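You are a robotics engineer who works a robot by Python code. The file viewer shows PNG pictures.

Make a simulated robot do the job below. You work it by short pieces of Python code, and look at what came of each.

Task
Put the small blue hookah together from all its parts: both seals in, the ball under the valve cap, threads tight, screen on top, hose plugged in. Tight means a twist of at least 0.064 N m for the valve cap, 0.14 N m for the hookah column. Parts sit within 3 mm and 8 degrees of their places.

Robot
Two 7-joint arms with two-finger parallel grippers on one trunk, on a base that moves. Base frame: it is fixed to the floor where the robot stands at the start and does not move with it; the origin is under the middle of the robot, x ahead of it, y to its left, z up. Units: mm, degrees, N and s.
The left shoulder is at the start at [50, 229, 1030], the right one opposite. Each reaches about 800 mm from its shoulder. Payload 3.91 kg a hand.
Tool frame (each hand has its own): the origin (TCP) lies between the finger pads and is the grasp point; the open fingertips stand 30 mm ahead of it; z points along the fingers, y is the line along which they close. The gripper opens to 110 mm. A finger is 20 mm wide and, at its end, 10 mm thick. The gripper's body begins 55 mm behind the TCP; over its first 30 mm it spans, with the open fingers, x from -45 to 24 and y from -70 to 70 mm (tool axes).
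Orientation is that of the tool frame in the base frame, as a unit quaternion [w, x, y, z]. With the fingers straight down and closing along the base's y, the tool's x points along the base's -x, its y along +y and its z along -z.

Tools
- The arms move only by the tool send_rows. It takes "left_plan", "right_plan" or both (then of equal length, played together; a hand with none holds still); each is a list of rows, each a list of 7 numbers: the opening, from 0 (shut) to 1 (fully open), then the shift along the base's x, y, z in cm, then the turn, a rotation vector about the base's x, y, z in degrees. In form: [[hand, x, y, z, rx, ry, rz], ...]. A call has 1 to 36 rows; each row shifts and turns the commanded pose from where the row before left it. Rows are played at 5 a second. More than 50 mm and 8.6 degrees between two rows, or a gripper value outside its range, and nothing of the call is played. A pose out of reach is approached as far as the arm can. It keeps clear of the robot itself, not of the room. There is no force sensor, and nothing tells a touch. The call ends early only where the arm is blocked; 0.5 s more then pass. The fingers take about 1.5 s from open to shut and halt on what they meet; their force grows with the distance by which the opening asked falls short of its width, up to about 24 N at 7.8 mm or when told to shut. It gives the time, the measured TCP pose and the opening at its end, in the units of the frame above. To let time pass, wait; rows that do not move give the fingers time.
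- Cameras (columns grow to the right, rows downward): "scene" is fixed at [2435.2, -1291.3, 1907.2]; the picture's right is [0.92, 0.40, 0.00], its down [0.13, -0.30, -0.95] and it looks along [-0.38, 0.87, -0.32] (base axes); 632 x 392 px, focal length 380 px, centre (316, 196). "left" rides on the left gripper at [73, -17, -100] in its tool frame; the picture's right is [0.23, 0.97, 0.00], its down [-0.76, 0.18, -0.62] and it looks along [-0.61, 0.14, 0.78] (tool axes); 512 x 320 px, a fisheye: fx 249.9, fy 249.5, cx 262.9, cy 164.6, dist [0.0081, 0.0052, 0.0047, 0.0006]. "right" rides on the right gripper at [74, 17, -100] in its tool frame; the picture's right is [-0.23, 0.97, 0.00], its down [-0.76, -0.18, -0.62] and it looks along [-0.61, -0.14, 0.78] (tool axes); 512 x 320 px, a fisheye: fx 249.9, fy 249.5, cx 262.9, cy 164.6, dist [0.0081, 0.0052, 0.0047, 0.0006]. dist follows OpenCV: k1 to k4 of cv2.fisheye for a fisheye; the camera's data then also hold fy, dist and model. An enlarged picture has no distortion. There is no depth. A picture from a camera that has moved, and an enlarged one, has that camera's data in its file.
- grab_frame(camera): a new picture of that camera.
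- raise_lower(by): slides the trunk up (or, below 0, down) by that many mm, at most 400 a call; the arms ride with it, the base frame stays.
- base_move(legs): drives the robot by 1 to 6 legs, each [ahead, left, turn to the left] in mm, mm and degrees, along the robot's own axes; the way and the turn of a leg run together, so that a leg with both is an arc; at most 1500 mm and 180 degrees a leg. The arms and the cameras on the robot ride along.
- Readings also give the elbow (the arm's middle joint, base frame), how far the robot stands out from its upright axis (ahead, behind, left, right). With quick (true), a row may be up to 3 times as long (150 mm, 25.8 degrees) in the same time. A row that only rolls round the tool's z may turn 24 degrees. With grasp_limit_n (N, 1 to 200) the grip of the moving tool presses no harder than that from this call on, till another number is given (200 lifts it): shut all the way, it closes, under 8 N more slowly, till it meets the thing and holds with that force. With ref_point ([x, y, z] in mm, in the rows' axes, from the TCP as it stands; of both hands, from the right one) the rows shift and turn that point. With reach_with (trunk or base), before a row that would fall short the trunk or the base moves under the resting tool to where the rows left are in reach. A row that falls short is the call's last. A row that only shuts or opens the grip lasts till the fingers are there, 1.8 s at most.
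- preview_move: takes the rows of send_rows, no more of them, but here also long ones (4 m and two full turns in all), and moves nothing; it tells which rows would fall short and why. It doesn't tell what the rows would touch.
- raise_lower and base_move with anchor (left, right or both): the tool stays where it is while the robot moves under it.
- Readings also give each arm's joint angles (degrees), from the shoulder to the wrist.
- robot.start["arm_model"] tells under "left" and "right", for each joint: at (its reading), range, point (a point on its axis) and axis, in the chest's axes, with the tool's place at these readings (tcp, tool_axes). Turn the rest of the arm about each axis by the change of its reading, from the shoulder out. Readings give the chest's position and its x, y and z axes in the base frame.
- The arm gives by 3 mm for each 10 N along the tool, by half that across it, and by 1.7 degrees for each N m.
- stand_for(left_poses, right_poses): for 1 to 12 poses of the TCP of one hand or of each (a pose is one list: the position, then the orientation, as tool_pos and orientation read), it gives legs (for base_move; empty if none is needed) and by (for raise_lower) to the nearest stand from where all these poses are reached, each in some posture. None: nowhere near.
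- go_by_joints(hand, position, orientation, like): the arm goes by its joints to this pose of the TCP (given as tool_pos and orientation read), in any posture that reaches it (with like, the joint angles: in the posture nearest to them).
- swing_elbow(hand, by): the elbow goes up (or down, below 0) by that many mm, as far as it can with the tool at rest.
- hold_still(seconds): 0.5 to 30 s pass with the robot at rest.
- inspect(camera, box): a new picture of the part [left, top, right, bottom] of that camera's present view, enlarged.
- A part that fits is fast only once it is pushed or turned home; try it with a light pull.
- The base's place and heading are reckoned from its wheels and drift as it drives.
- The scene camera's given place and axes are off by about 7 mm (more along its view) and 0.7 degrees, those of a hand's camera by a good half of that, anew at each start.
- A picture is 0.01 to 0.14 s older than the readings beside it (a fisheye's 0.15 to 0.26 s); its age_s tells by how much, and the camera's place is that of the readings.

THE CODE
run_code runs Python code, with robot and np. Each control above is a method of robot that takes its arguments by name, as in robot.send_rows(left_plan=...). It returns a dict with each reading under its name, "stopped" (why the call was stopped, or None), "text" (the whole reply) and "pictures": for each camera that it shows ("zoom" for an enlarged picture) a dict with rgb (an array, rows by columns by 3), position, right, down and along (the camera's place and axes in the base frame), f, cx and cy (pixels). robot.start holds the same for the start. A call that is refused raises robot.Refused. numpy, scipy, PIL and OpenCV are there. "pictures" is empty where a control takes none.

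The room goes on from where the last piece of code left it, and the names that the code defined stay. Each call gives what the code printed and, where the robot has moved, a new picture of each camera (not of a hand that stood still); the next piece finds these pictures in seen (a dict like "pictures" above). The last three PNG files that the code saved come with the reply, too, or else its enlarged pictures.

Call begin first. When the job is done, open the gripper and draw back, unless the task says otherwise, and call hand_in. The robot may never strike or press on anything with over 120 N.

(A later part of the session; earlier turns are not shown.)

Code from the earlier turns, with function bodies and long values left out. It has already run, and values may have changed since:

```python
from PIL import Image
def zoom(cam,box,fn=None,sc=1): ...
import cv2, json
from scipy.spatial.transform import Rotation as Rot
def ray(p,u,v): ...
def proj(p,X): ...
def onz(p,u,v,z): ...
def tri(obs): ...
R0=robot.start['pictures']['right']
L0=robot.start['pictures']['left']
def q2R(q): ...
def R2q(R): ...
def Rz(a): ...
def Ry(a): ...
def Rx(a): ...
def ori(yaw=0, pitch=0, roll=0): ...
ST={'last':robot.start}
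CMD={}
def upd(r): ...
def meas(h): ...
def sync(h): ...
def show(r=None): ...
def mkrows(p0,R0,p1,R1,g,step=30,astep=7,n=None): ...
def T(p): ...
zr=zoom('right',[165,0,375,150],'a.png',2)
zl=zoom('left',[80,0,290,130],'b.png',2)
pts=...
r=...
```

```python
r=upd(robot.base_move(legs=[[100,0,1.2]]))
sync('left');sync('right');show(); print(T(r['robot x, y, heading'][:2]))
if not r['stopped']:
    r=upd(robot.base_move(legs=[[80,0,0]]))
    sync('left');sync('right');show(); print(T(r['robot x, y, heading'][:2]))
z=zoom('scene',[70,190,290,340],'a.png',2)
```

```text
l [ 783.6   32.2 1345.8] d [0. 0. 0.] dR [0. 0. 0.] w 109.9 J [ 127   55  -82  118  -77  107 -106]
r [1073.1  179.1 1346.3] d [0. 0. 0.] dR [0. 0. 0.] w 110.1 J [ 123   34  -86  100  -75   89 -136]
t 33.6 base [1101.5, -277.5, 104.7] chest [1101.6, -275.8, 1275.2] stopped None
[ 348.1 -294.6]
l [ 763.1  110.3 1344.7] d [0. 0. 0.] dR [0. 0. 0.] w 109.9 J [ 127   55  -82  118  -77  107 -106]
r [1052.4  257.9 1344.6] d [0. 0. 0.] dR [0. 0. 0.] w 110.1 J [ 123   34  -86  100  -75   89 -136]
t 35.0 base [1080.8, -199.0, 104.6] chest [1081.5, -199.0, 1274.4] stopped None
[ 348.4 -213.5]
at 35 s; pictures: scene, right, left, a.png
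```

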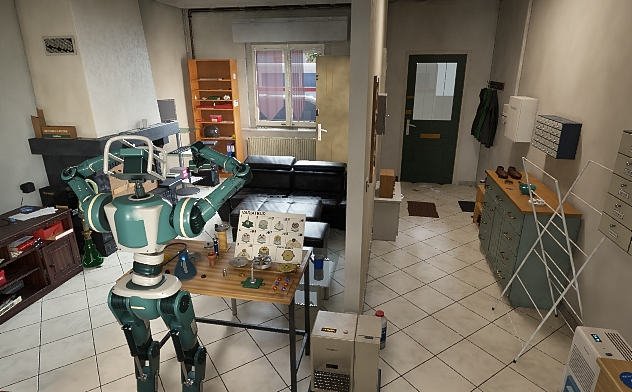

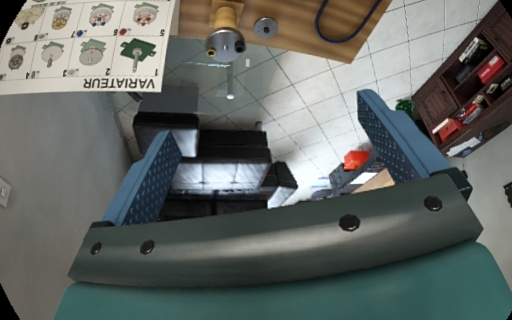

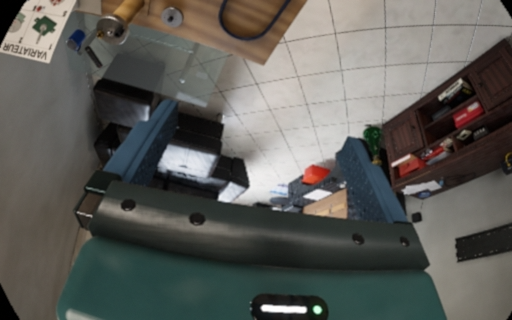

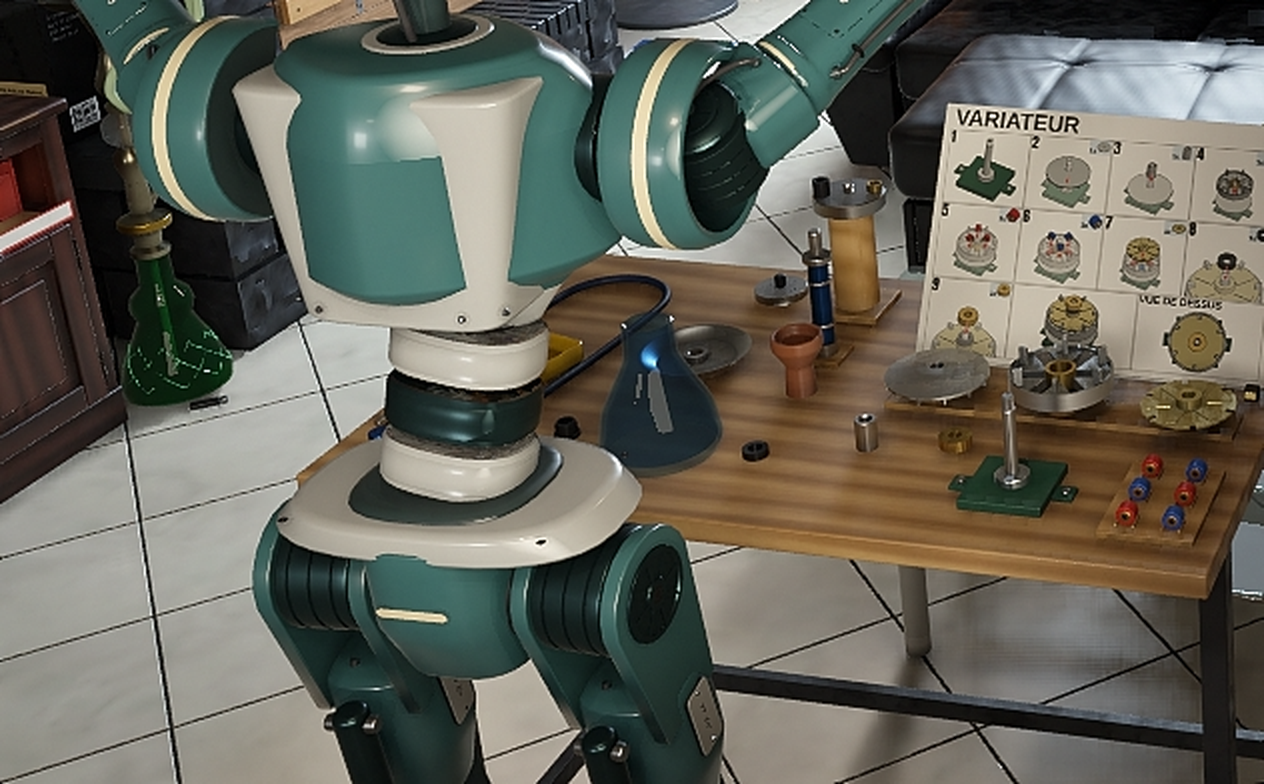

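```python
W0=np.array([1081.0,-199.0,0]);WR=Rz(104.6)
def b2w(p): return WR.T@(np.array(p,float)-W0)
def w2b(p): return WR@np.array(p,float)+W0
def meas(h,r=None):
    r=r or ST['last']; return b2w(r[h+'_tool_pos']),WR.T@q2R(np.array(r[h+'_orientation']))
def sync(h):
    p,R=meas(h); g=CMD[h][2]; CMD[h]=[p,R,g]
sync('left');sync('right')
def show(r=None,hs=('left','right')):
    r=r or ST['last']
    for h in hs:
        p,R=meas(h,r)
        print(h[0],p,'d',p-CMD[h][0],'dR',np.round(Rot.from_matrix(R@CMD[h][1].T).as_rotvec(degrees=True),2).tolist(),'w',r[h+'_grip_width'],'J',np.round(r[h+'_joint angles']).astype(int),'E',b2w(r[h+'_elbow']).round())
    print('t',r['t'],'chest',b2w(r['chest position']),'stopped',r['stopped'])
def mkrows(p0,R0,p1,R1,g,n):
    dp=WR@(np.array(p1,float)-p0); rv=WR@Rot.from_matrix(R1@R0.T).as_rotvec(degrees=True)
    return [[float(g)]+list(map(float,dp/n/10))+list(map(float,rv/n)) for i in range(n)]
def nsteps(p0,R0,p1,R1,step,astep):
    return max(1,int(np.ceil(max(np.linalg.norm(np.array(p1)-p0)/step,Rot.from_matrix(R1@R0.T).magnitude()*180/np.pi/astep)-1e-6)))
def plan(left=None,right=None,step=30,astep=7):
    # each: list of waypoints (p,R[,g]); None keeps
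    tg={h:(v if isinstance(v,list) else [v]) for h,v in (('left',left),('right',right)) if v is not None}
    cur={h:list(CMD[h]) for h in tg}; rows={h:[] for h in tg}; poses={h:[] for h in tg}
    for k in range(max(len(v) for v in tg.values())):
        nx={}
        for h,v in tg.items():
            w=v[k] if k<len(v) else (None,None)
            nx[h]=[cur[h][0] if w[0] is None else np.array(w[0],float),cur[h][1] if w[1] is None else w[1],w[2] if len(w)>2 else cur[h][2]]
        n=max(nsteps(cur[h][0],cur[h][1],nx[h][0],nx[h][1],step,astep) for h in tg)
        for h in tg:
            rows[h]+=mkrows(cur[h][0],cur[h][1],nx[h][0],nx[h][1],nx[h][2],n)
            rv=Rot.from_matrix(nx[h][1]@cur[h][1].T).as_rotvec()
            poses[h]+=[[cur[h][0]+(nx[h][0]-cur[h][0])*(i+1)/n,Rot.from_rotvec(rv*(i+1)/n).as_matrix()@cur[h][1],nx[h][2]] for i in range(n)]
            cur[h]=nx[h]
    return rows,poses
def go(left=None,right=None,step=30,astep=7,quiet=False,**kw):
    rows,poses=plan(left,right,step,astep)
    N=len(next(iter(rows.values())))
    for i in range(0,N,36):
        r=upd(robot.send_rows(**{h+'_plan':rows[h][i:i+36] for h in rows},**kw))
        for h in rows: CMD[h]=poses[h][min(i+36,N)-1]
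        if r['stopped'] or 'short' in r['text']:
            print('!!',r['stopped'],[l for l in r['text'].split('\n') if 'short' in l]); show()
            for h in rows: sync(h)
            raise RuntimeError('stopped')
    if not quiet: show(hs=tuple(rows))
    return r
def prev(left=None,right=None):
    rows,poses=plan(left,right,150,25)
    r=robot.preview_move(**{h+'_plan':rows[h] for h in rows}); print(r['text']); return r
def wcam(p):
    q=dict(p); q['position']=b2w(p['position'])
    for k in ('right','down','along'): q[k]=WR.T@np.array(p[k])
    return q
prev(left=([300,150,1200],ori(0,0)),right=([300,-120,1200],ori(0,0)))
go(left=([300,150,1200],ori(0,0)),right=([300,-120,1200],ori(0,0)))
```

```text
every row is in reach
l [ 299.8  150.5 1201.5] d [-0.2  0.5  1.5] dR [0.07, -0.09, -0.22] w 109.9 J [112  48 -86 131 -66  95 -95] E [ 253.  446. 1358.]
r [ 297.8 -121.6 1201.8] d [-2.2 -1.6  1.8] dR [0.32, -0.04, -0.22] w 110.1 J [119  42 -94 130 -63  88 -93] E [ 263. -420. 1390.]
t 37.1 chest [  -0.7    0.8 1273.8] stopped None
at 37 s; pictures: scene, right, left
```

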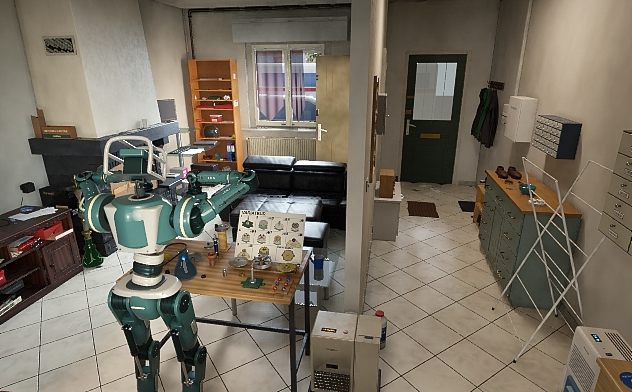

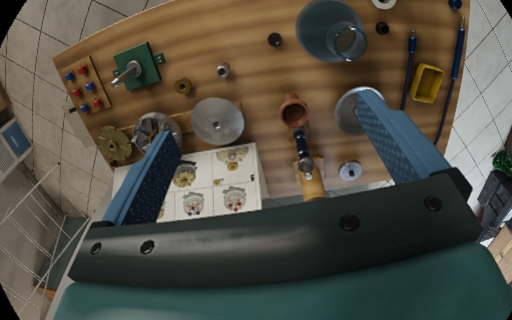

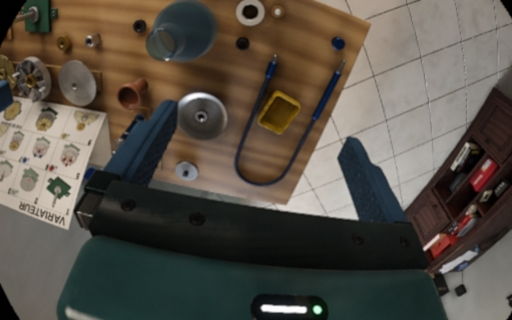

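```python
CAL={'left':np.zeros(6),'right':np.zeros(6)}
def raw(h,p,r=None):
    q=wcam(p); q['hand']=h
    if h!='scene':
        q['tp'],q['tR']=meas(h,r); q['cp'],q['cR']=CMD[h][0].copy(),CMD[h][1].copy()
    q['raw']={k:q[k].copy() for k in ('position','right','down','along')}
    return q
def cor(q,cal=None):
    h=q['hand']
    if h=='scene' and 'scene' not in CAL: return q
    c=CAL[h] if cal is None else cal
    q=dict(q)
    if h=='scene':
        D=Rot.from_rotvec(np.radians(c[3:])).as_matrix(); q['position']=q['raw']['position']+c[:3]
    else:
        D=q['tR']@Rot.from_rotvec(np.radians(c[3:])).as_matrix()@q['tR'].T
        q['position']=q['raw']['position']+q['tR']@c[:3]
    for k in ('right','down','along'): q[k]=D@q['raw'][k]
    return q
def grab(h):
    r=robot.grab_frame(camera=h); return cor(raw(h,r['pictures'][h]))
FULL={}
def look(h,P,size=70,fn=None,sc=1.5,full=None):
    f=full or grab(h)
    u,v=proj(f,P)[0]; dist=np.linalg.norm(np.array(P)-f['position'])
    s=max(size/dist*f['f']/2,12)
    H,Wd=f['rgb'].shape[:2]
    if not(0<=u<Wd and 0<=v<H): return None
    box=[int(max(0,round(u-s))),int(max(0,round(v-s))),int(min(Wd,round(u+s))),int(min(H,round(v+s)))]
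    r=robot.inspect(camera=h,box=box)
    q=cor(raw(h,r['pictures']['zoom']))
    if fn: save(q,fn,sc)
    return q
def save(q,fn,sc=1.5):
    im=Image.fromarray(q['rgb'] if isinstance(q,dict) else q)
    if sc!=1: im=im.resize((int(im.width*sc),int(im.height*sc)),Image.LANCZOS)
    im.save(fn)
def montage(ims,fn,cols=3,s=None):
    ims=[(i['rgb'] if isinstance(i,dict) else i) for i in ims]
    if s: ims=[cv2.resize(i,(s,int(s*i.shape[0]/i.shape[1])),interpolation=cv2.INTER_AREA if s<i.shape[1] else cv2.INTER_CUBIC) for i in ims]
    H=max(i.shape[0] for i in ims);Wd=max(i.shape[1] for i in ims);cols=min(cols,len(ims));rows=-(-len(ims)//cols)
    M=np.zeros((rows*H,cols*Wd,3),np.uint8)
    for k,i in enumerate(ims): M[k//cols*H:k//cols*H+i.shape[0],k%cols*Wd:k%cols*Wd+i.shape[1]]=i
    Image.fromarray(M).save(fn)
L=grab('left');R=grab('right')
ZT=803
ball=onz(L,277.5,11,ZT+12);cap=onz(L,338,43,ZT+10);wash=onz(L,139,27,ZT+4)
print(ball,cap,wash,onz(R,275,39,ZT+4), tri([(L,139,27),(R,275,39)]))
qs=[look('left',P,70,full=L) for P in (ball,cap,wash)]+[look('right',wash,70,full=R)]
montage(qs,'a.png',2)
for q in qs: print(q['f'],q['cx'],q['cy'],q['rgb'].shape)
```

```text
[248.8 164.8 815. ] [276.9 293.9 813. ] [ 320.3 -100.5  807. ] [316.  -97.6 807. ] (array([317. , -97.6, 813. ]), [2.1, 2.1])
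1910.0 124.6 1571.4 (512, 512, 3)
1910.0 -396.6 1310.5 (512, 512, 3)
1910.0 1429.5 1560.7 (512, 512, 3)
1910.0 160.7 1289.1 (512, 512, 3)
at 37 s; pictures: a.png
```

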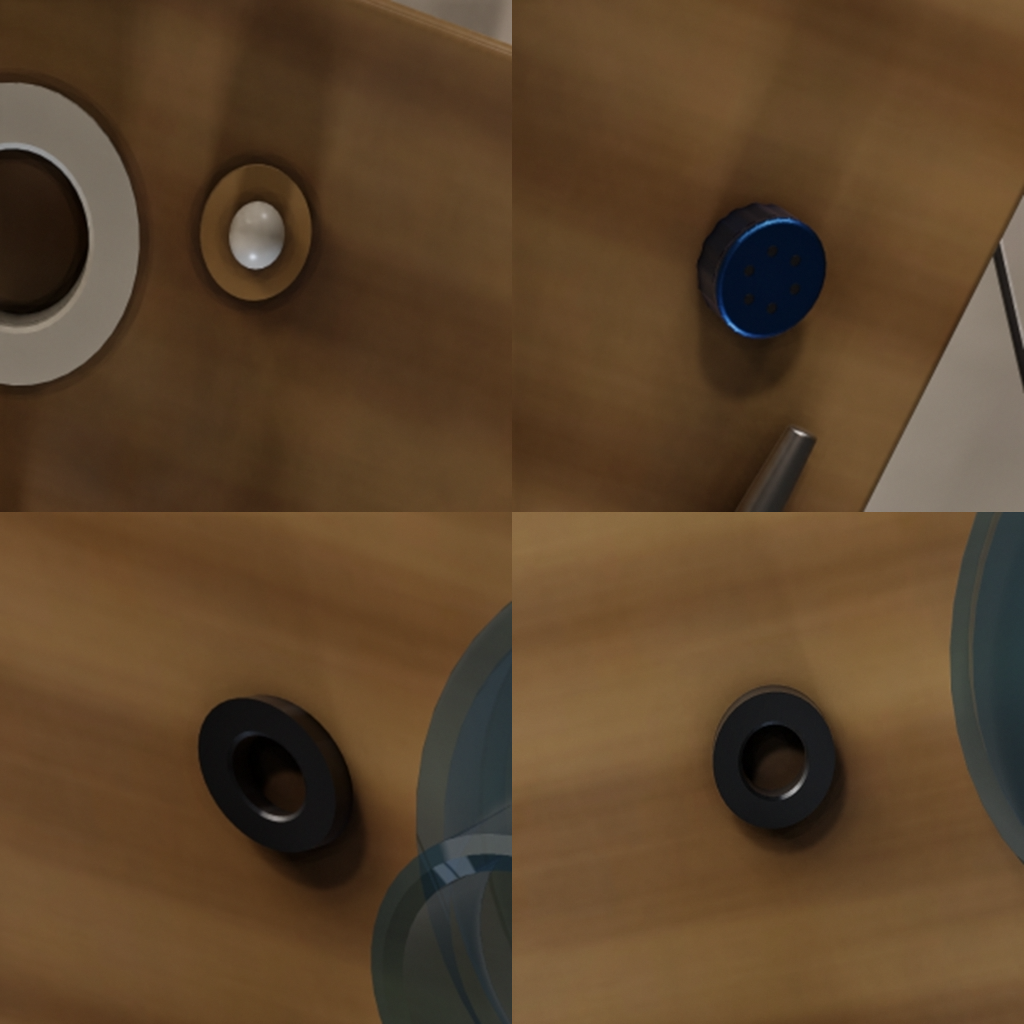

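```python
def virt(q,P,size,n=300,up=None):
    # re-render q as a pinhole looking straight at P; size mm across
    P=np.array(P,float);a=P-q['position'];D=np.linalg.norm(a);a/=D
    up=np.array([0,0,1.]) if up is None else np.array(up,float)
    if abs(up@a)>0.95: up=np.array([1.,0,0])
    rt=np.cross(a,up);rt/=np.linalg.norm(rt);dn=np.cross(a,rt);f=n*D/size;c=(n-1)/2
    g=np.arange(n)-c;U,V=np.meshgrid(g,g)
    X=q['position']+(U.reshape(-1,1)*rt+V.reshape(-1,1)*dn+f*a)
    uv=proj(q,X).reshape(n,n,2).astype(np.float32)-PO
    o={k:v for k,v in q.items() if k not in('model','dist','fy')}
    o.update(rgb=cv2.remap(q['rgb'],uv[...,0],uv[...,1],cv2.INTER_CUBIC),right=rt,down=dn,along=a,f=f,cx=c+PO,cy=c+PO)
    return o
PO=0.5  # pixel-centre convention: index i <-> coordinate i+PO
def blob(q,P,size,kind):
    v=virt(q,P,size,300); im=cv2.GaussianBlur(v['rgb'],(0,0),1).astype(float)
    Rr,G,B=im[...,0],im[...,1],im[...,2]
    m=((B+1)/(Rr+1)>(0.66 if kind!='cap' else 0.7))&(im.sum(2)>3)
    m=m.astype(np.uint8); m=cv2.morphologyEx(m,cv2.MORPH_OPEN,np.ones((3,3)))
    cs,_=cv2.findContours(m,cv2.RETR_EXTERNAL,cv2.CHAIN_APPROX_NONE)
    best=None
    for c in cs:
        hl=cv2.convexHull(c);M=cv2.moments(hl)
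        if M['m00']<300: continue
        cc=np.array([M['m10'],M['m01']])/M['m00'];x,y,w,h=cv2.boundingRect(c)
        if x<2 or y<2 or x+w>298 or y+h>298: continue
        d=np.linalg.norm(cc-150)
        if best is None or d<best[0]: best=(d,cc,M['m00'],hl)
    dbg=v['rgb'].copy()
    if best is None: return None,dbg
    cv2.drawContours(dbg,[best[3]],-1,(0,255,0),1)
    o,d=ray(v,*(best[1]+PO)); uv=proj(q,o+d*100)[0]
    return (uv,2*np.sqrt(best[2]/np.pi)*size/300),dbg
LM={'ball':np.array([248,165,817.]),'cap':np.array([277,294,815.]),'wash':np.array([317,-98,810.])}
OBS=[];DBG=[];POSES=[]
def collect(h,names=None):
    f=grab(h); POSES.append((h,CMD[h][0].copy(),CMD[h][1].copy())+meas(h))
    for n in names or LM:
        u,v=proj(f,LM[n])[0]
        if not(15<u<497 and 8<v<185): continue
        q=look(h,LM[n],75,full=f)
        b,dbg=blob(q,LM[n],60,n)
        cv2.putText(dbg,str(len(OBS)) if b else 'x',(5,25),0,0.9,(255,255,0),2);DBG.append(dbg)
        if b: OBS.append(dict(q=q,n=n,uv=b[0],dia=b[1],h=h))
collect('left');collect('right')
go(right=([330,-260,1200],ori(0,0)),quiet=True)
for p,o in [([270,200,1050],ori(0,0)),([290,240,1000],ori(-45,0)),([270,280,1060],ori(-60,15)),([290,130,1060],ori(45,0)),([280,120,1040],ori(90,0)),([330,130,1060],ori(135,0)),([370,200,1020],ori(180,0)),([300,200,950],ori(180,-15)),([300,200,1100],ori(90,-25)),([270,170,1100],ori(0,-20))]:
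    go(left=(p,o),astep=8); collect('left')
montage(DBG,'a.png',6,200)
print([(i,o['n'],round(o['dia'],1)) for i,o in enumerate(OBS)])
```

```text
l [ 271.7  198.8 1050.1] d [ 1.7 -1.2  0.1] dR [-0.09, -0.07, -0.06] w 109.9 J [  95   61 -105  144  -97   82  -97] E [ 215.  493. 1286.]
t 40.5 chest [  -0.4   -0.1 1275.5] stopped None
l [ 288.9  240.8 1000.6] d [-1.1  0.8  0.6] dR [0.28, -0.16, -0.17] w 109.9 J [  90   68 -111  138 -106   76 -153] E [ 182.  509. 1269.]
t 42.1 chest [  -0.5    0.  1275.5] stopped None
!! None ['left hand out of reach, approached as far as the arm can: row 2 (row 2: joint 4, 7 at its end (1 is at the shoulder); short by 8.0 mm and 2.0 degrees)']
l [ 278.4  262.6 1034.8] d [  8.4 -17.4 -25.2] dR [4.89, 4.06, 6.42] w 109.9 J [  93   84 -108  144 -102   73 -173] E [  98.  538. 1272.]
r [ 328.8 -260.9 1201.7] d [-1.2 -0.9  1.7] dR [0.23, -0.11, -0.13] w 110.1 J [ 118   68  -96  128  -69   99 -119] E [ 167. -513. 1334.]
t 43.0 chest [  -0.1   -0.2 1275.5] stopped None
Traceback (most recent call last):
  File "code15", line 48, in <module>
    go(left=(p,o),astep=8); collect('left')
    ~~^^^^^^^^^^^^^^^^^^^^
  File "code13", line 46, in go
    raise RuntimeError('stopped')
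RuntimeError: stopped
at 43 s; pictures: scene, right, left, 047_zoom.png, 050_zoom.png, 051_zoom.png
```

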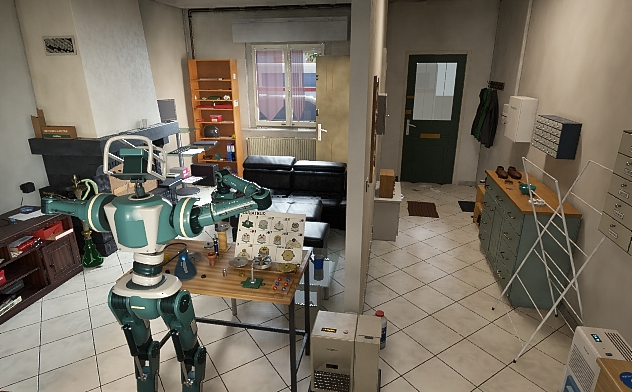

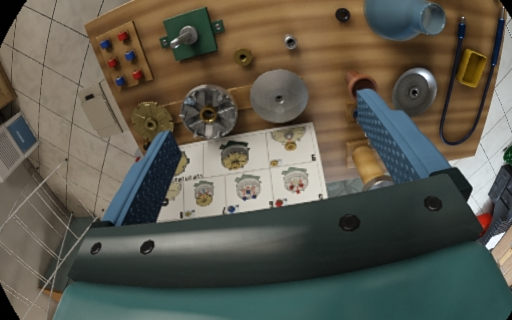

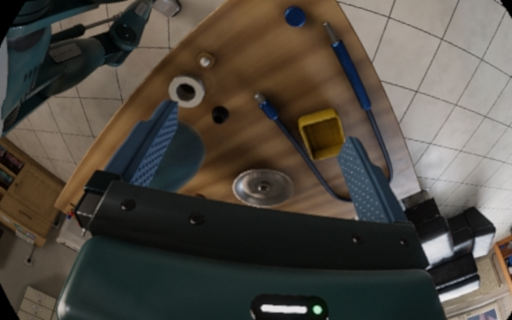

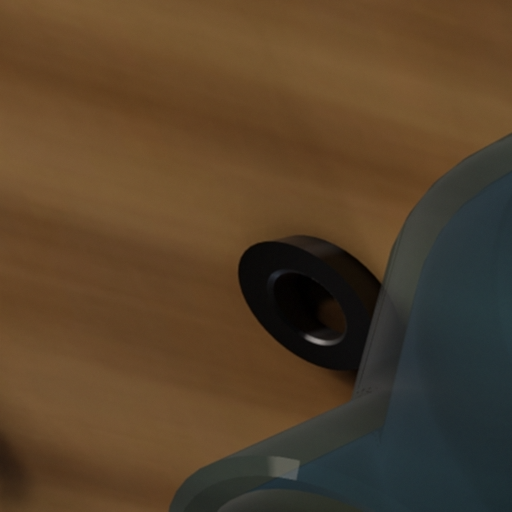

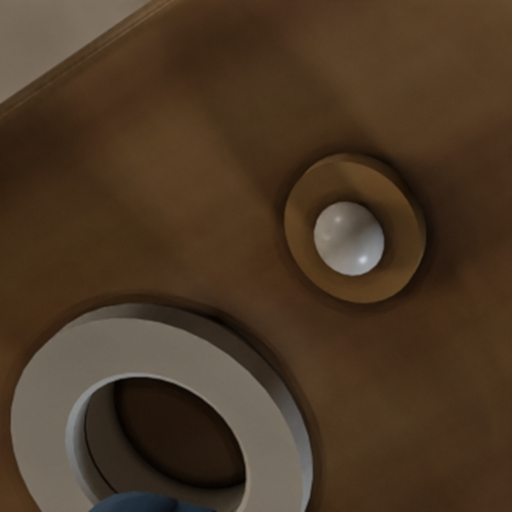

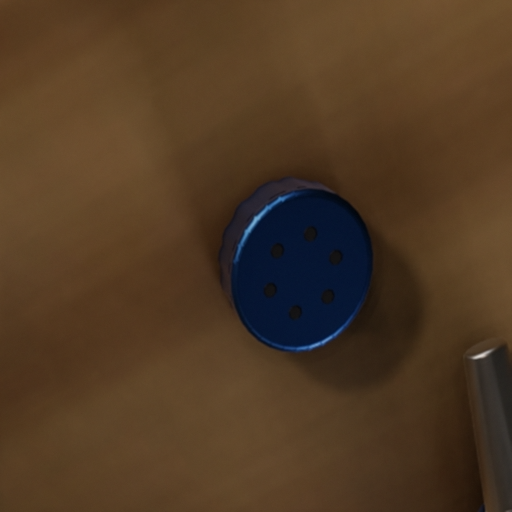

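```python
def ok(left=None,right=None):
    rows,poses=plan(left,right,150,25)
    r=robot.preview_move(**{h+'_plan':rows[h] for h in rows})
    good='every row is in reach' in r['text']
    if not good: print('PREVIEW:',r['text'])
    return good
for p,o in [([310,220,1030],ori(-10,-15)),([310,130,1050],ori(45,-10)),([300,120,1040],ori(90,0)),([330,130,1050],ori(135,0)),([370,200,1020],ori(180,0)),([330,210,930],ori(180,-10)),([320,220,1060],ori(90,-25)),([300,200,930],ori(90,-10)),([310,160,1060],ori(0,-20))]:
    if ok(left=(p,o)):
        go(left=(p,o),astep=8); collect('left')
montage(DBG,'a.png',7,170)
print([(i,o['n'],round(o['dia'],1)) for i,o in enumerate(OBS)])
```

```text
l [ 309.9  220.7 1030.6] d [-0.1  0.7  0.6] dR [0.25, 0.33, -0.21] w 109.9 J [  94   56 -108  125  -83   86 -123] E [ 239.  478. 1282.]
t 44.8 chest [  -1.5    1.  1274.1] stopped None
l [ 310.   131.8 1050. ] d [0.  1.8 0. ] dR [0.24, 0.16, 0.13] w 109.9 J [  94   47 -103  129  -86   74  -55] E [ 274.  447. 1287.]
t 46.7 chest [  -1.4    0.6 1276.6] stopped None
l [ 300.1  122.5 1040.5] d [0.1 2.5 0.5] dR [-0.31, 0.27, 0.22] w 109.9 J [  98   40 -107  134  -94   77    3] E [ 295.  416. 1296.]
t 48.5 chest [  -0.1    0.  1270.7] stopped None
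l [ 329.9  131.7 1049.6] d [-0.1  1.7 -0.4] dR [-0.36, 0.02, 0.24] w 109.9 J [  96   42 -105  129  -94   78   41] E [ 291.  426. 1301.]
t 50.1 chest [  -0.6   -0.8 1281.8] stopped None
l [ 368.9  200.7 1018.7] d [-1.1  0.7 -1.3] dR [-0.22, -0.46, 0.03] w 109.9 J [  91   53 -107  122  -98   76   70] E [ 247.  468. 1285.]
t 51.6 chest [  -1.2    0.9 1285.3] stopped None
l [330.4 210.2 930.1] d [0.4 0.2 0.1] dR [-0.21, 0.13, 0.15] w 109.9 J [  78   57 -114  130 -128   67   83] E [ 223.  479. 1232.]
t 52.9 chest [  -1.6   -0.  1276.1] stopped None
l [ 320.3  220.2 1061. ] d [0.3 0.2 1. ] dR [-0.15, 0.1, 0.09] w 109.9 J [  98   78 -110  132  -80   60  -42] E [ 132.  529. 1289.]
t 55.8 chest [   0.2    0.3 1281.3] stopped None
l [301.5 199.7 931.9] d [ 1.5 -0.3  1.9] dR [-0.5, 0.19, 0.03] w 109.9 J [  84   60 -119  129 -113   56  -17] E [ 214.  493. 1250.]
t 57.3 chest [  -0.9   -1.  1278.3] stopped None
l [ 310.2  161.4 1059. ] d [ 0.2  1.4 -1. ] dR [-0.09, 0.31, 0.12] w 109.9 J [ 100   46 -108  121  -70   83 -109] E [ 274.  437. 1306.]
t 60.2 chest [  -1.1    1.2 1271.3] stopped None
[(0, 'ball', np.float64(11.5)), (1, 'cap', np.float64(26.8)), (2, 'wash', np.float64(25.4)), (3, 'wash', np.float64(28.0)), (4, 'ball', np.float64(11.4)), (5, 'cap', np.float64(26.8)), (6, 'ball', np.float64(11.4)), (7, 'cap', np.float64(25.5)), (8, 'ball', np.float64(11.4)), (9, 'cap', np.float64(25.9)), (10, 'ball', np.float64(11.4)), (11, 'cap', np.float64(27.5)), (12, 'ball', np.float64(11.3)), (13, 'cap', np.float64(27.7)), (14, 'ball', np.float64(11.4)), (15, 'cap', np.float64(27.7)), (16, 'ball', np.float64(11.4)), (17, 'ball', np.float64(11.0)), (18, 'ball', np.float64(11.4)), (19, 'cap', np.float64(26.2)), (20, 'ball', np.float64(11.0)), (21, 'ball', np.float64(11.5)), (22, 'cap', np.float64(27.0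))]
at 60 s; pictures: scene, left, a.png
```

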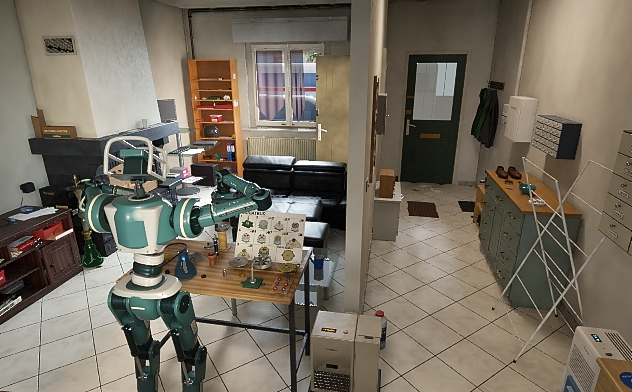

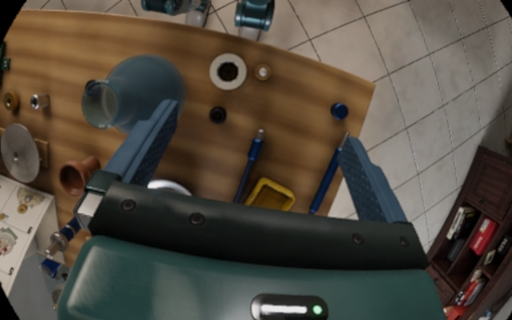

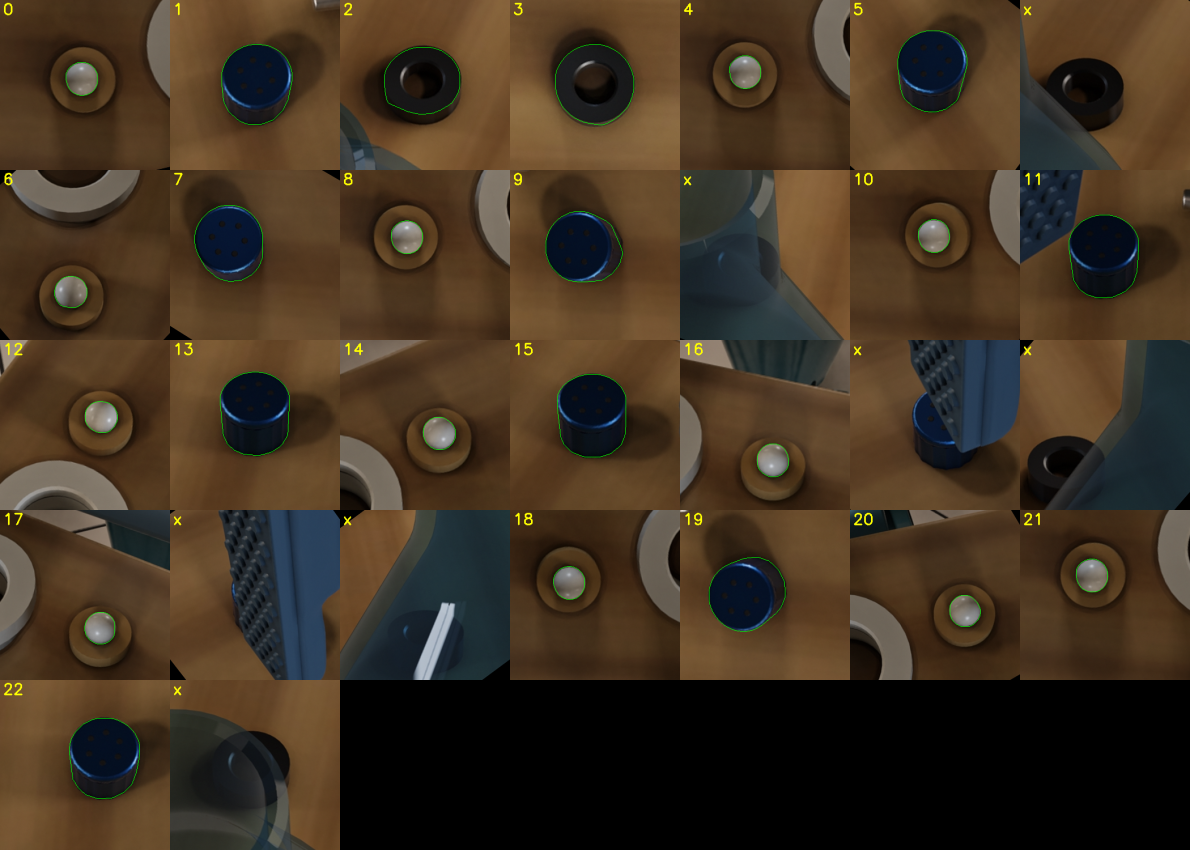

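```python
from scipy.optimize import least_squares
np.set_printoptions(precision=2,suppress=True,linewidth=170)
for o in OBS[::4]:
    q=o['q']; print(q['hand'],q['tR'].T@(q['raw']['position']-q['tp']),np.round(q['tR'].T@q['raw']['along'],4).tolist())
def fit(obs,hands,mode,verbose=True):
    names=sorted({o['n'] for o in obs})
    def res(x,prior=True):
        out=[]
        for o in obs:
            q=o['q'];i=hands.index(o['h']);c=x[12*i:12*i+6];off=x[12*i+6:12*i+12]
            k=cor(q,c)
            org,d=ray(k,*o['uv'])
            if mode>0:
                cp=q['cp']+off[:3];cR=Rot.from_rotvec(np.radians(off[3:])).as_matrix()@q['cR']
                tp=q['tp']+mode*(cp-q['tp']); D=Rot.from_rotvec(mode*Rot.from_matrix(cR@q['tR'].T).as_rotvec()).as_matrix()
                org=tp+D@(org-q['tp']);d=D@d
            P=x[12*len(hands)+3*names.index(o['n']):][:3]
            e=(P-org)-d*((P-org)@d); out+=list(e)
        if prior:
            for i in range(len(hands)): out+=list(x[12*i:12*i+3]/6)+list(x[12*i+3:12*i+6]/0.6)+list((x[12*i+6:12*i+9]-OFF[hands[i]][:3])*2)+list((x[12*i+9:12*i+12]-OFF[hands[i]][3:])*20)
        return np.array(out)
    x0=np.r_[np.zeros(12*len(hands)),np.concatenate([LM[n] for n in names])]
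    s=least_squares(res,x0,loss='soft_l1',f_scale=0.7)
    e=np.linalg.norm(res(s.x,False).reshape(-1,3),axis=1)
    if verbose:
        print('mode',mode,'rms',np.sqrt((e**2).mean()).round(2),e.round(1))
        for i,h in enumerate(hands): print(h,s.x[12*i:12*i+12])
        print({n:s.x[12*len(hands)+3*i:][:3] for i,n in enumerate(names)})
    return s.x
OFF={}
dd=np.array([np.r_[tp-cp,Rot.from_matrix(tR@cR.T).as_rotvec(degrees=True)] for h,cp,cR,tp,tR in POSES[4:] if h=='left']);OFF['left']=dd.mean(0);print(dd.mean(0),dd.std(0))
ol=[o for i,o in enumerate(OBS) if o['h']=='left' and o['n']!='wash']
for m in (0,0.5,1): x=fit(ol if m==0 else ol[6:],['left'],m)
x=fit(ol[6:],['left'],0)
```

```text
left [ 73.33 -18.72 -97.94] [-0.6065, 0.1415, 0.7823]
left [ 73.8  -15.9  -98.87] [-0.6067, 0.1409, 0.7823]
left [ 71.2  -19.02 -97.89] [-0.6066, 0.1423, 0.7823]
left [ 73.72 -17.31 -98.88] [-0.6078, 0.1429, 0.7811]
left [ 74.26 -16.2  -97.57] [-0.6083, 0.1403, 0.7813]
left [ 72.71 -17.22 -97.14] [-0.6085, 0.1394, 0.7812]
[ 0.13  0.99  0.16 -0.15  0.12  0.09] [0.62 0.88 0.93 0.24 0.23 0.12]
mode 0 rms 2.72 [0.5 1.4 2.5 1.2 4.2 6.2 2.3 1.3 2.7 2.8 4.5 1.5 1.4 1.2 2.7 0.8 1.5 0.6 2.  1.5 5. ]
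left [10.5  -2.93 -2.5  -0.71 -0.64  1.01  0.13  0.99  0.16 -0.15  0.12  0.09]
{'ball': array([247.69, 171.25, 793.66]), 'cap': array([277.77, 302.46, 806.41])}
mode 0.5 rms 2.44 [1.9 0.5 3.5 4.8 2.9 1.  0.5 0.3 3.  0.8 1.4 0.2 1.9 0.8 4.9]
left [ 8.45  1.45 -6.42  0.12 -0.12  0.65  0.13  0.99  0.16 -0.15  0.12  0.09]
{'ball': array([248.5 , 170.02, 797.92]), 'cap': array([276.34, 302.24, 806.98])}
mode 1 rms 2.71 [2.1 0.6 4.7 5.8 2.3 1.2 0.6 0.4 2.2 1.4 1.6 0.1 2.6 0.8 5.1]
left [ 8.39  1.48 -4.84 -0.02 -0.1   0.89  0.13  0.99  0.16 -0.15  0.12  0.09]
{'ball': array([248.38, 170.23, 796.91]), 'cap': array([276.76, 302.  , 805.9 ])}
mode 0 rms 2.3 [1.6 0.6 2.4 3.9 3.4 1.1 0.3 0.4 3.8 0.4 1.2 0.3 1.4 0.8 4.8]
left [ 8.26  1.33 -7.7   0.22 -0.11  0.47  0.13  0.99  0.16 -0.15  0.12  0.09]
{'ball': array([248.73, 169.83, 799.13]), 'cap': array([276.03, 302.45, 807.79])}
at 60 s; pictures: none, as the robot has not moved
```

```python
def orth(M):
    U,_,Vt=np.linalg.svd(M); return U@Vt
def camR(q): return orth(np.c_[q['raw']['right'],q['raw']['down'],q['raw']['along']])
for o in OBS:
    if o['h']!='left' : continue
    q=o['q']
    a=q['cR'].T@(q['raw']['position']-q['cp']); M=q['cR'].T@camR(q); M2=q['tR'].T@camR(q)
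    if o is OBS[0]: M0=M2
    print(o['n'],a,Rot.from_matrix(M@M0.T).as_rotvec(degrees=True),'|',q['tR'].T@(q['raw']['position']-q['tp']),Rot.from_matrix(M2@M0.T).as_rotvec(degrees=True),q['age_s'],round(q['f']),q['cx'],q['cy'])
for i in range(3):
    r=robot.hold_still(seconds=0.5); p=robot.grab_frame(camera='left'); print(r['left_tool_pos'],r['left_orientation'],p['pictures']['left']['position'],p['pictures']['left']['along'].tolist(),p.keys())
```

```text
ball [ 73.74 -18.07 -99.3 ] [-0.07 -0.09  0.22] | [ 73.33 -18.72 -97.94] [0. 0. 0.] 0.239 1910 124.6 1566.5
cap [ 73.74 -18.07 -99.3 ] [-0.07 -0.09  0.22] | [ 73.33 -18.72 -97.94] [0. 0. 0.] 0.239 1910 -403.0 1313.0
wash [ 73.74 -18.07 -99.3 ] [-0.07 -0.09  0.22] | [ 73.33 -18.72 -97.94] [0. 0. 0.] 0.239 1910 1428.5 1573.8
ball [ 72.24 -16.83 -98.9 ] [ 0.03 -0.06  0.19] | [ 73.8  -15.9  -98.87] [-0.07  0.01  0.14] 0.224 1620 432.0 1248.0
cap [ 72.24 -16.83 -98.9 ] [ 0.03 -0.06  0.19] | [ 73.8  -15.9  -98.87] [-0.07  0.01  0.14] 0.224 1910 -292.3 1028.7
ball [ 74.75 -17.71 -98.7 ] [-0.31  0.1  -0.  ] | [ 73.5  -17.24 -98.09] [-0.    0.01 -0.17] 0.225 1604 793.6 941.1
cap [ 74.75 -17.71 -98.7 ] [-0.31  0.1  -0.  ] | [ 73.5  -17.24 -98.09] [-0.    0.01 -0.17] 0.225 1430 18.8 1134.1
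ball [ 70.95 -18.55 -98.8 ] [-0.21  0.35  0.05] | [ 71.2  -19.02 -97.89] [ 0.02 -0.02 -0.1 ] 0.226 1649 635.2 1116.5
cap [ 70.95 -18.55 -98.8 ] [-0.21  0.35  0.05] | [ 71.2  -19.02 -97.89] [ 0.02 -0.02 -0.1 ] 0.226 1874 -135.1 984.6
ball [ 72.13 -17.11 -98.67] [-0.1  -0.01 -0.23] | [ 73.36 -17.69 -98.61] [ 0.15  0.05 -0.05] 0.243 1910 -109.9 963.3
cap [ 72.13 -17.11 -98.67] [-0.1  -0.01 -0.23] | [ 73.36 -17.69 -98.61] [ 0.15  0.05 -0.05] 0.243 1910 -259.1 317.2
ball [ 70.59 -18.13 -99.7 ] [-0.42  0.23 -0.17] | [ 73.72 -17.31 -98.88] [-0.15 -0.08  0.05] 0.244 1910 25.6 841.4
cap [ 70.59 -18.13 -99.7 ] [-0.42  0.23 -0.17] | [ 73.72 -17.31 -98.88] [-0.15 -0.08  0.05] 0.244 1910 348.0 291.4
ball [ 72.03 -19.55 -98.4 ] [-0.21  0.28 -0.35] | [ 73.84 -17.67 -98.58] [ 0.06  0.04 -0.1 ] 0.245 1910 179.2 675.2
cap [ 72.03 -19.55 -98.4 ] [-0.21  0.28 -0.35] | [ 73.84 -17.67 -98.58] [ 0.06  0.04 -0.1 ] 0.245 1910 814.1 479.6
ball [ 72.36 -17.31 -96.8 ] [-0.17  0.35  0.01] | [ 74.26 -16.2  -97.57] [ 0.05 -0.11  0.05] 0.229 1910 224.1 400.6
ball [ 72.58 -18.24 -97.48] [-0.18 -0.   -0.16] | [ 72.05 -17.48 -97.66] [0.   0.12 0.02] 0.246 1772 107.9 105.6
ball [ 72.5  -16.45 -98.49] [-0.06  0.04 -0.06] | [ 72.5  -15.86 -97.34] [-0.01 -0.1   0.07] 0.23 1910 -61.6 808.8
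cap [ 72.5  -16.45 -98.49] [-0.06  0.04 -0.06] | [ 72.5  -15.86 -97.34] [-0.01 -0.1   0.07] 0.23 1910 243.1 178.8
ball [ 72.5  -19.08 -99.52] [-0.19  0.39  0.14] | [ 72.71 -17.22 -97.14] [-0.   -0.11  0.2 ] 0.248 1292 -98.5 746.0
ball [ 71.86 -16.17 -99.74] [-0.02  0.3  -0.2 ] | [  72.96  -17.71 -100.18] [-0.14 -0.01 -0.13] 0.249 1910 271.9 1054.0
cap [ 71.86 -16.17 -99.74] [-0.02  0.3  -0.2 ] | [  72.96  -17.71 -100.18] [-0.14 -0.01 -0.13] 0.249 1910 -366.9 729.3
[846.4, 59.8, 1061.2] [0.108, 0.779, -0.601, 0.139] [ 872.3   31.  1178.4] [-0.2145, 0.2524, -0.9435] dict_keys(['stopped', 'text', 'taken', 'pictures'])
[846.4, 59.8, 1061.2] [0.108, 0.779, -0.601, 0.139] [ 872.3   31.  1178.4] [-0.2147, 0.2522, -0.9435] dict_keys(['stopped', 'text', 'taken', 'pictures'])
[846.4, 59.7, 1061.2] [0.108, 0.779, -0.601, 0.139] [ 872.3   31.  1178.4] [-0.2148, 0.2521, -0.9436] dict_keys(['stopped', 'text', 'taken', 'pictures'])
at 62 s; pictures: scene
```

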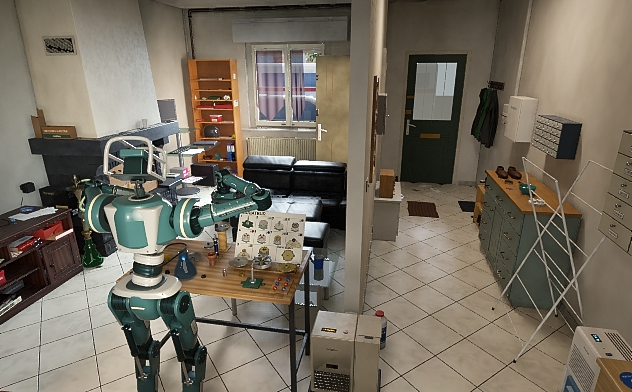

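```python
n0=len(OBS);collect('left')
for o in OBS[21:]:
    q=o['q'];print(o['n'],(o['uv']-[q['cx'],q['cy']])/q['f']*1000,q['age_s'],q['raw']['position'],q['tp'])
f=grab('left')
# check zoom against the fisheye picture
for n in ('ball','cap'):
    q=[o for o in OBS if o['n']==n][-1]
    org,d=ray(q['q'],*q['uv']);P=org+d*350
    a=virt(q['q'],P,60,300)['rgb'].copy();b=virt(f,P,60,300)['rgb'].copy()
    for i in (a,b): cv2.drawMarker(i,(150,150),(0,255,0),cv2.MARKER_CROSS,200,1)
    DBG+=[a,b]
montage(DBG[-4:],'a.png',4)
```

```text
ball [   1.98 -387.67] 0.249 [ 276.59  143.83 1178.3 ] [ 310.21  161.42 1059.  ]
cap [ 321.39 -223.4 ] 0.249 [ 276.59  143.83 1178.3 ] [ 310.21  161.42 1059.  ]
ball [   0.99 -387.07] 0.246 [ 275.18  143.98 1178.4 ] [ 310.21  161.42 1059.  ]
cap [ 323.7  -231.84] 0.246 [ 275.18  143.98 1178.4 ] [ 310.21  161.42 1059.  ]
at 62 s; pictures: a.png
```

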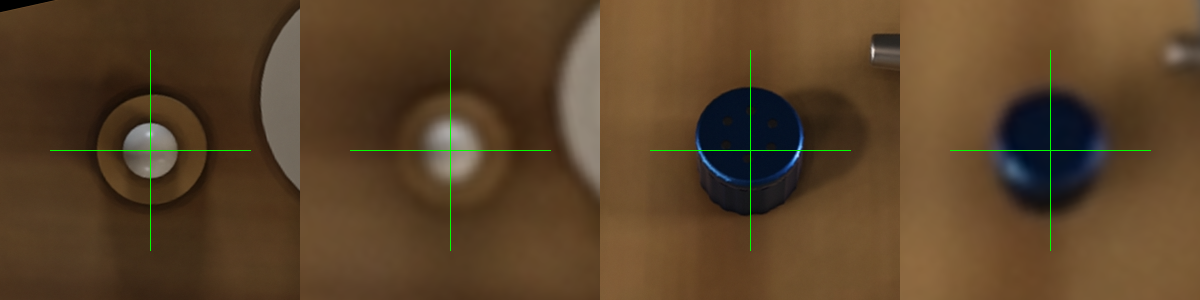

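```python
MOUNT={}
def mount(h,qs):
    t=np.mean([q['tR'].T@(q['raw']['position']-q['tp']) for q in qs],0); M=orth(np.mean([q['tR'].T@camR(q) for q in qs],0)); MOUNT[h]=(t,M); print(h,t,M.round(4).tolist())
mount('left',[o['q'] for o in OBS if o['h']=='left' and o['n']=='ball'])
def toolpose(q,w=(1,1,0),off=None):
    t,M=MOUNT[q['hand']]
    R2=camR(q)@M.T
    off=np.zeros(6) if off is None else off
    Rs=[q['tR'],R2,Rot.from_rotvec(np.radians(off[3:])).as_matrix()@q['cR']];w=np.array(w,float)/sum(w)
    R=orth(sum(a*b for a,b in zip(w,Rs)))
    ps=[q['tp'],q['raw']['position']-R@t,q['cp']+off[:3]]
    return sum(a*b for a,b in zip(w,ps)),R
def setcam(q,tp,tR,c):
    t,M=MOUNT[q['hand']];k=dict(q)
    k['position']=tp+tR@(t+c[:3]);C=tR@Rot.from_rotvec(np.radians(c[3:6])).as_matrix()@M
    k['right'],k['down'],k['along']=C.T
    return k
def fit2(obs,w,h='left'):
    names=sorted({o['n'] for o in obs});tps=[toolpose(o['q'],w,OFF[h]) for o in obs]
    def res(x,prior=True):
        out=[]
        for o,(tp,tR) in zip(obs,tps):
            org,d=ray(setcam(o['q'],tp,tR,x[:6]),*o['uv']);P=x[7+3*names.index(o['n']):][:3]
            out+=list((P-org)-d*((P-org)@d))
        if prior: out+=list(x[:3]/6)+list(x[3:6]/0.6)+[x[6]]
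        return np.array(out)
    s=least_squares(res,np.r_[np.zeros(7),np.concatenate([LM[n] for n in names])],loss='soft_l1',f_scale=0.7)
    e=np.linalg.norm(res(s.x,False).reshape(-1,3),axis=1)
    print(w,'rms',np.sqrt((e**2).mean()).round(2),e.round(1),s.x[:6],s.x[7:])
    return s.x
ob=[o for o in OBS if o['h']=='left' and o['n']=='ball']
for w in [(1,0,0),(0,1,0),(1,1,0),(0,0,1),(1,1,1)]: fit2(ob,w); fit2(ob[3:],w)
```

```text
left [ 73.19 -17.35 -98.35] [[0.227, -0.7618, -0.6068], [0.9739, 0.1772, 0.1419], [-0.0006, -0.6231, 0.7821]]
(1, 0, 0) rms 2.24 [1.4 3.1 4.2 1.6 1.  4.  2.5 2.4 0.2 1.5 1.  0.4 0.8] [ 7.44 -0.42 -2.73 -0.12 -0.31  0.38] [248.59 170.25 796.32]
(1, 0, 0) rms 1.63 [2.  1.1 2.4 0.9 3.7 0.1 0.5 0.8 0.2 0.6] [  8.99   0.11 -11.74   0.2   -0.1    0.11] [248.72 169.45 802.71]
(0, 1, 0) rms 2.4 [1.7 2.6 4.4 1.9 2.7 4.5 1.3 2.9 0.1 1.7 1.3 0.9 0.3] [ 8.25  0.79 -1.18 -0.17 -0.36  1.11] [247.96 171.08 792.94]
(0, 1, 0) rms 1.99 [1.8 2.8 3.3 0.5 3.7 0.4 1.  1.3 0.5 0.4] [ 8.17  2.17 -7.07  0.43 -0.2   0.38] [249.14 169.92 799.99]
(1, 1, 0) rms 2.26 [1.4 2.8 4.4 1.1 1.7 4.2 1.9 2.8 0.1 1.7 1.1 0.6 0.4] [ 7.71  0.11 -1.74 -0.15 -0.33  0.69] [248.29 170.55 794.69]
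(1, 1, 0) rms 1.75 [1.4 1.8 2.8 0.7 3.9 0.3 0.7 1.1 0.4 0.1] [ 8.34  1.31 -8.99  0.33 -0.13  0.24] [248.92 169.58 801.37]
(0, 0, 1) rms 2.04 [2.9 1.5 3.  0.9 2.9 2.7 2.5 1.8 0.4 2.2 1.3 0.5 0.9] [ 9.7  -1.35 -2.55 -0.32 -0.44  0.34] [247.74 170.22 793.92]
(0, 0, 1) rms 1.61 [1.1 3.3 1.6 1.3 2.  0.7 0.9 1.9 0.4 0.7] [ 9.44  0.29 -9.1   0.09 -0.15  0.18] [248.29 169.41 800.19]
(1, 1, 1) rms 2.1 [1.9 2.1 3.8 1.  2.  3.7 2.2 2.2 0.1 1.9 1.1 0.6 0.5] [ 8.62 -0.49 -1.87 -0.21 -0.4   0.54] [248.11 170.42 794.16]
(1, 1, 1) rms 1.63 [1.3 2.3 2.4 0.8 3.2 0.4 0.8 1.3 0.4 0.3] [ 8.92  0.96 -9.28  0.24 -0.14  0.24] [248.66 169.51 801.03]
at 62 s; pictures: none, as the robot has not moved
```

```python
def rest(s=0.5): return upd(robot.hold_still(seconds=s))
def viewpose(h,P,yaw,pitch,dist,du=0,ang=18,roll=0):
    R=ori(yaw,pitch,roll); t=np.array([73,-17 if h=='left' else 17,-100.])
    s=1 if h=='left' else -1
    d=np.array([-np.sin(np.radians(ang)),s*0.07+du,np.cos(np.radians(ang))]);d/=np.linalg.norm(d)
    return np.array(P)-R@(t+d*dist),R
LM['ball']=np.array([248.5,170,800.])
OLD=OBS;OBS=[];DBG=[];POSES=[]
for a in [(0,-15,260),(0,-15,330),(20,-20,200),(60,-10,200),(90,0,200),(90,0,330),(90,-30,260),(135,0,260),(135,0,190),(180,0,200),(180,0,330),(180,-25,260),(215,-20,220),(150,-20,300),(45,-20,330),(-25,-20,260)]:
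    p,o=viewpose('left',LM['ball'],*a)
    if p[2]<880 or (p[2]<1010 and p[1]<140): print('skip',a,p);continue
    if ok(left=(p,o)):
        go(left=(p,o),astep=8,quiet=True)
        f0=look('left',LM['ball'],75);b0,_=blob(f0,LM['ball'],60,'ball')
        rest(1.0); collect('left',['ball'])
        o=OBS[-1];q=o['q']
        print(a,p,'d',meas('left')[0]-p,'settle',((o['uv']-[q['cx'],q['cy']])/q['f']-(b0[0]-[f0['cx'],f0['cy']])/f0['f'])*a[2],round(o['dia'],2))
montage(DBG,'a.png',8,120)
dd=np.array([np.r_[tp-cp,Rot.from_matrix(tR@cR.T).as_rotvec(degrees=True)] for h,cp,cR,tp,tR in POSES if h=='left']);OFF['left']=dd.mean(0);print(dd.mean(0),dd.std(0))
for w in [(1,0,0),(0,1,0),(1,1,0),(0,0,1),(1,1,1)]: fit2(OBS,w)
```

```text
(0, -15, 260) [279.56 168.84 943.52] d [0.29 2.96 2.28] settle [-0.99 -0.48] 11.88
(0, -15, 330) [ 275.9   163.96 1013.26] d [-0.09  1.88 -0.06] settle [-0.88  0.51] 11.87
(20, -20, 200) [286.33 187.   880.45] d [ 0.9   2.83 -0.25] settle [-0.23 -0.04] 11.97
(60, -10, 200) [259.25 194.69 886.41] d [ 0.52  2.39 -0.81] settle [ 0.09 -1.16] 11.88
(90, 0, 200) [245.47 181.35 889.75] d [-0.64  0.82 -1.65] settle [ 0.16 -0.12] 11.68
(90, 0, 330) [ 254.54  141.27 1013.08] d [ 0.26 -0.14 -2.98] settle [0.21 0.86] 11.88
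(90, -30, 260) [249.66 237.14 930.6 ] d [ 1.24  2.04 -0.9 ] settle [0.93 0.01] 11.91
(135, 0, 260) [254.37 165.76 946.67] d [ 0.02  2.34 -0.07] settle [-0.45  0.01] 11.84
(135, 0, 190) [235.66 177.56 880.26] d [-0.31  0.77  0.64] settle [-0.08  0.46] 11.92
(180, 0, 200) [237.15 166.97 889.75] d [0.01 3.25 0.15] settle [-0.02 -0.47] 11.77
(180, 0, 330) [ 277.23  176.04 1013.08] d [2.63 1.75 1.12] settle [-0.04  0.45] 11.92
PREVIEW: left hand would fall short: row 1 (row 1: joint 4 at its end (1 is at the shoulder); short by 96.0 mm and 21.0 degrees; the last pose is in reach with the trunk moved by -400.0 mm; with reach_with the robot looks for a place from which the rows are in reach)
(215, -20, 220) [214.99 144.54 900.39] d [ 1.08  1.41 -1.69] settle [ 0.74 -0.53] 11.85
PREVIEW: left hand would fall short: row 1, 2, 3 (row 1: the arm would meet the robot's body; short by 17.0 mm and 11.0 degrees; the last pose is in reach with the trunk moved by -350.0 mm; with reach_with the robot looks for a place from which the rows are in reach)
PREVIEW: left hand would fall short: row 2, 3, 4, 5, 6, 7 (row 2: joint 4 at its end (1 is at the shoulder); short by 17.0 mm and 19.0 degrees; another posture of the arm reaches the last pose; with reach_with the robot looks for a place from which the rows are in reach)
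PREVIEW: left hand would fall short: row 3, 4, 5 (row 3: joint 6, 7 at its end (1 is at the shoulder); short by 17.0 mm and 25.0 degrees; another posture of the arm reaches the last pose; with reach_with the robot looks for a place from which the rows are in reach)
[ 0.49  1.86 -0.35 -0.1   0.01 -0.02] [0.84 0.96 1.33 0.2  0.28 0.15]
(1, 0, 0) rms 0.79 [0.6 1.  0.9 0.1 1.3 0.5 1.  0.6 0.7 1.1 0.2 0.5] [ 3.77 -1.92  1.31 -0.35 -0.34 -0.07] [250.13 171.07 809.06]
(0, 1, 0) rms 1.03 [2.1 0.8 0.9 0.2 0.7 1.2 1.  0.3 0.2 0.8 1.3 1.3] [ 3.52 -2.05  1.23 -0.31 -0.05 -0.04] [250.51 169.87 807.92]
(1, 1, 0) rms 0.53 [0.9 0.2 0.1 0.1 0.8 0.3 0.9 0.1 0.5 0.6 0.4 0.2] [ 3.57 -1.95  1.26 -0.33 -0.18 -0.05] [250.29 170.53 808.31]
(0, 0, 1) rms 0.6 [0.4 0.8 0.6 0.4 0.3 1.3 0.2 0.3 0.5 0.8 0.2 0.3] [ 1.94 -1.19  1.13 -0.36  0.22 -0.1 ] [250.12 170.59 811.41]
(1, 1, 1) rms 0.36 [0.5 0.4 0.2 0.2 0.6 0.2 0.6 0.1 0.3 0.2 0.3 0.1] [ 3.06 -1.71  1.25 -0.35 -0.04 -0.06] [250.25 170.53 809.49]
at 91 s; pictures: scene, left, a.png
```

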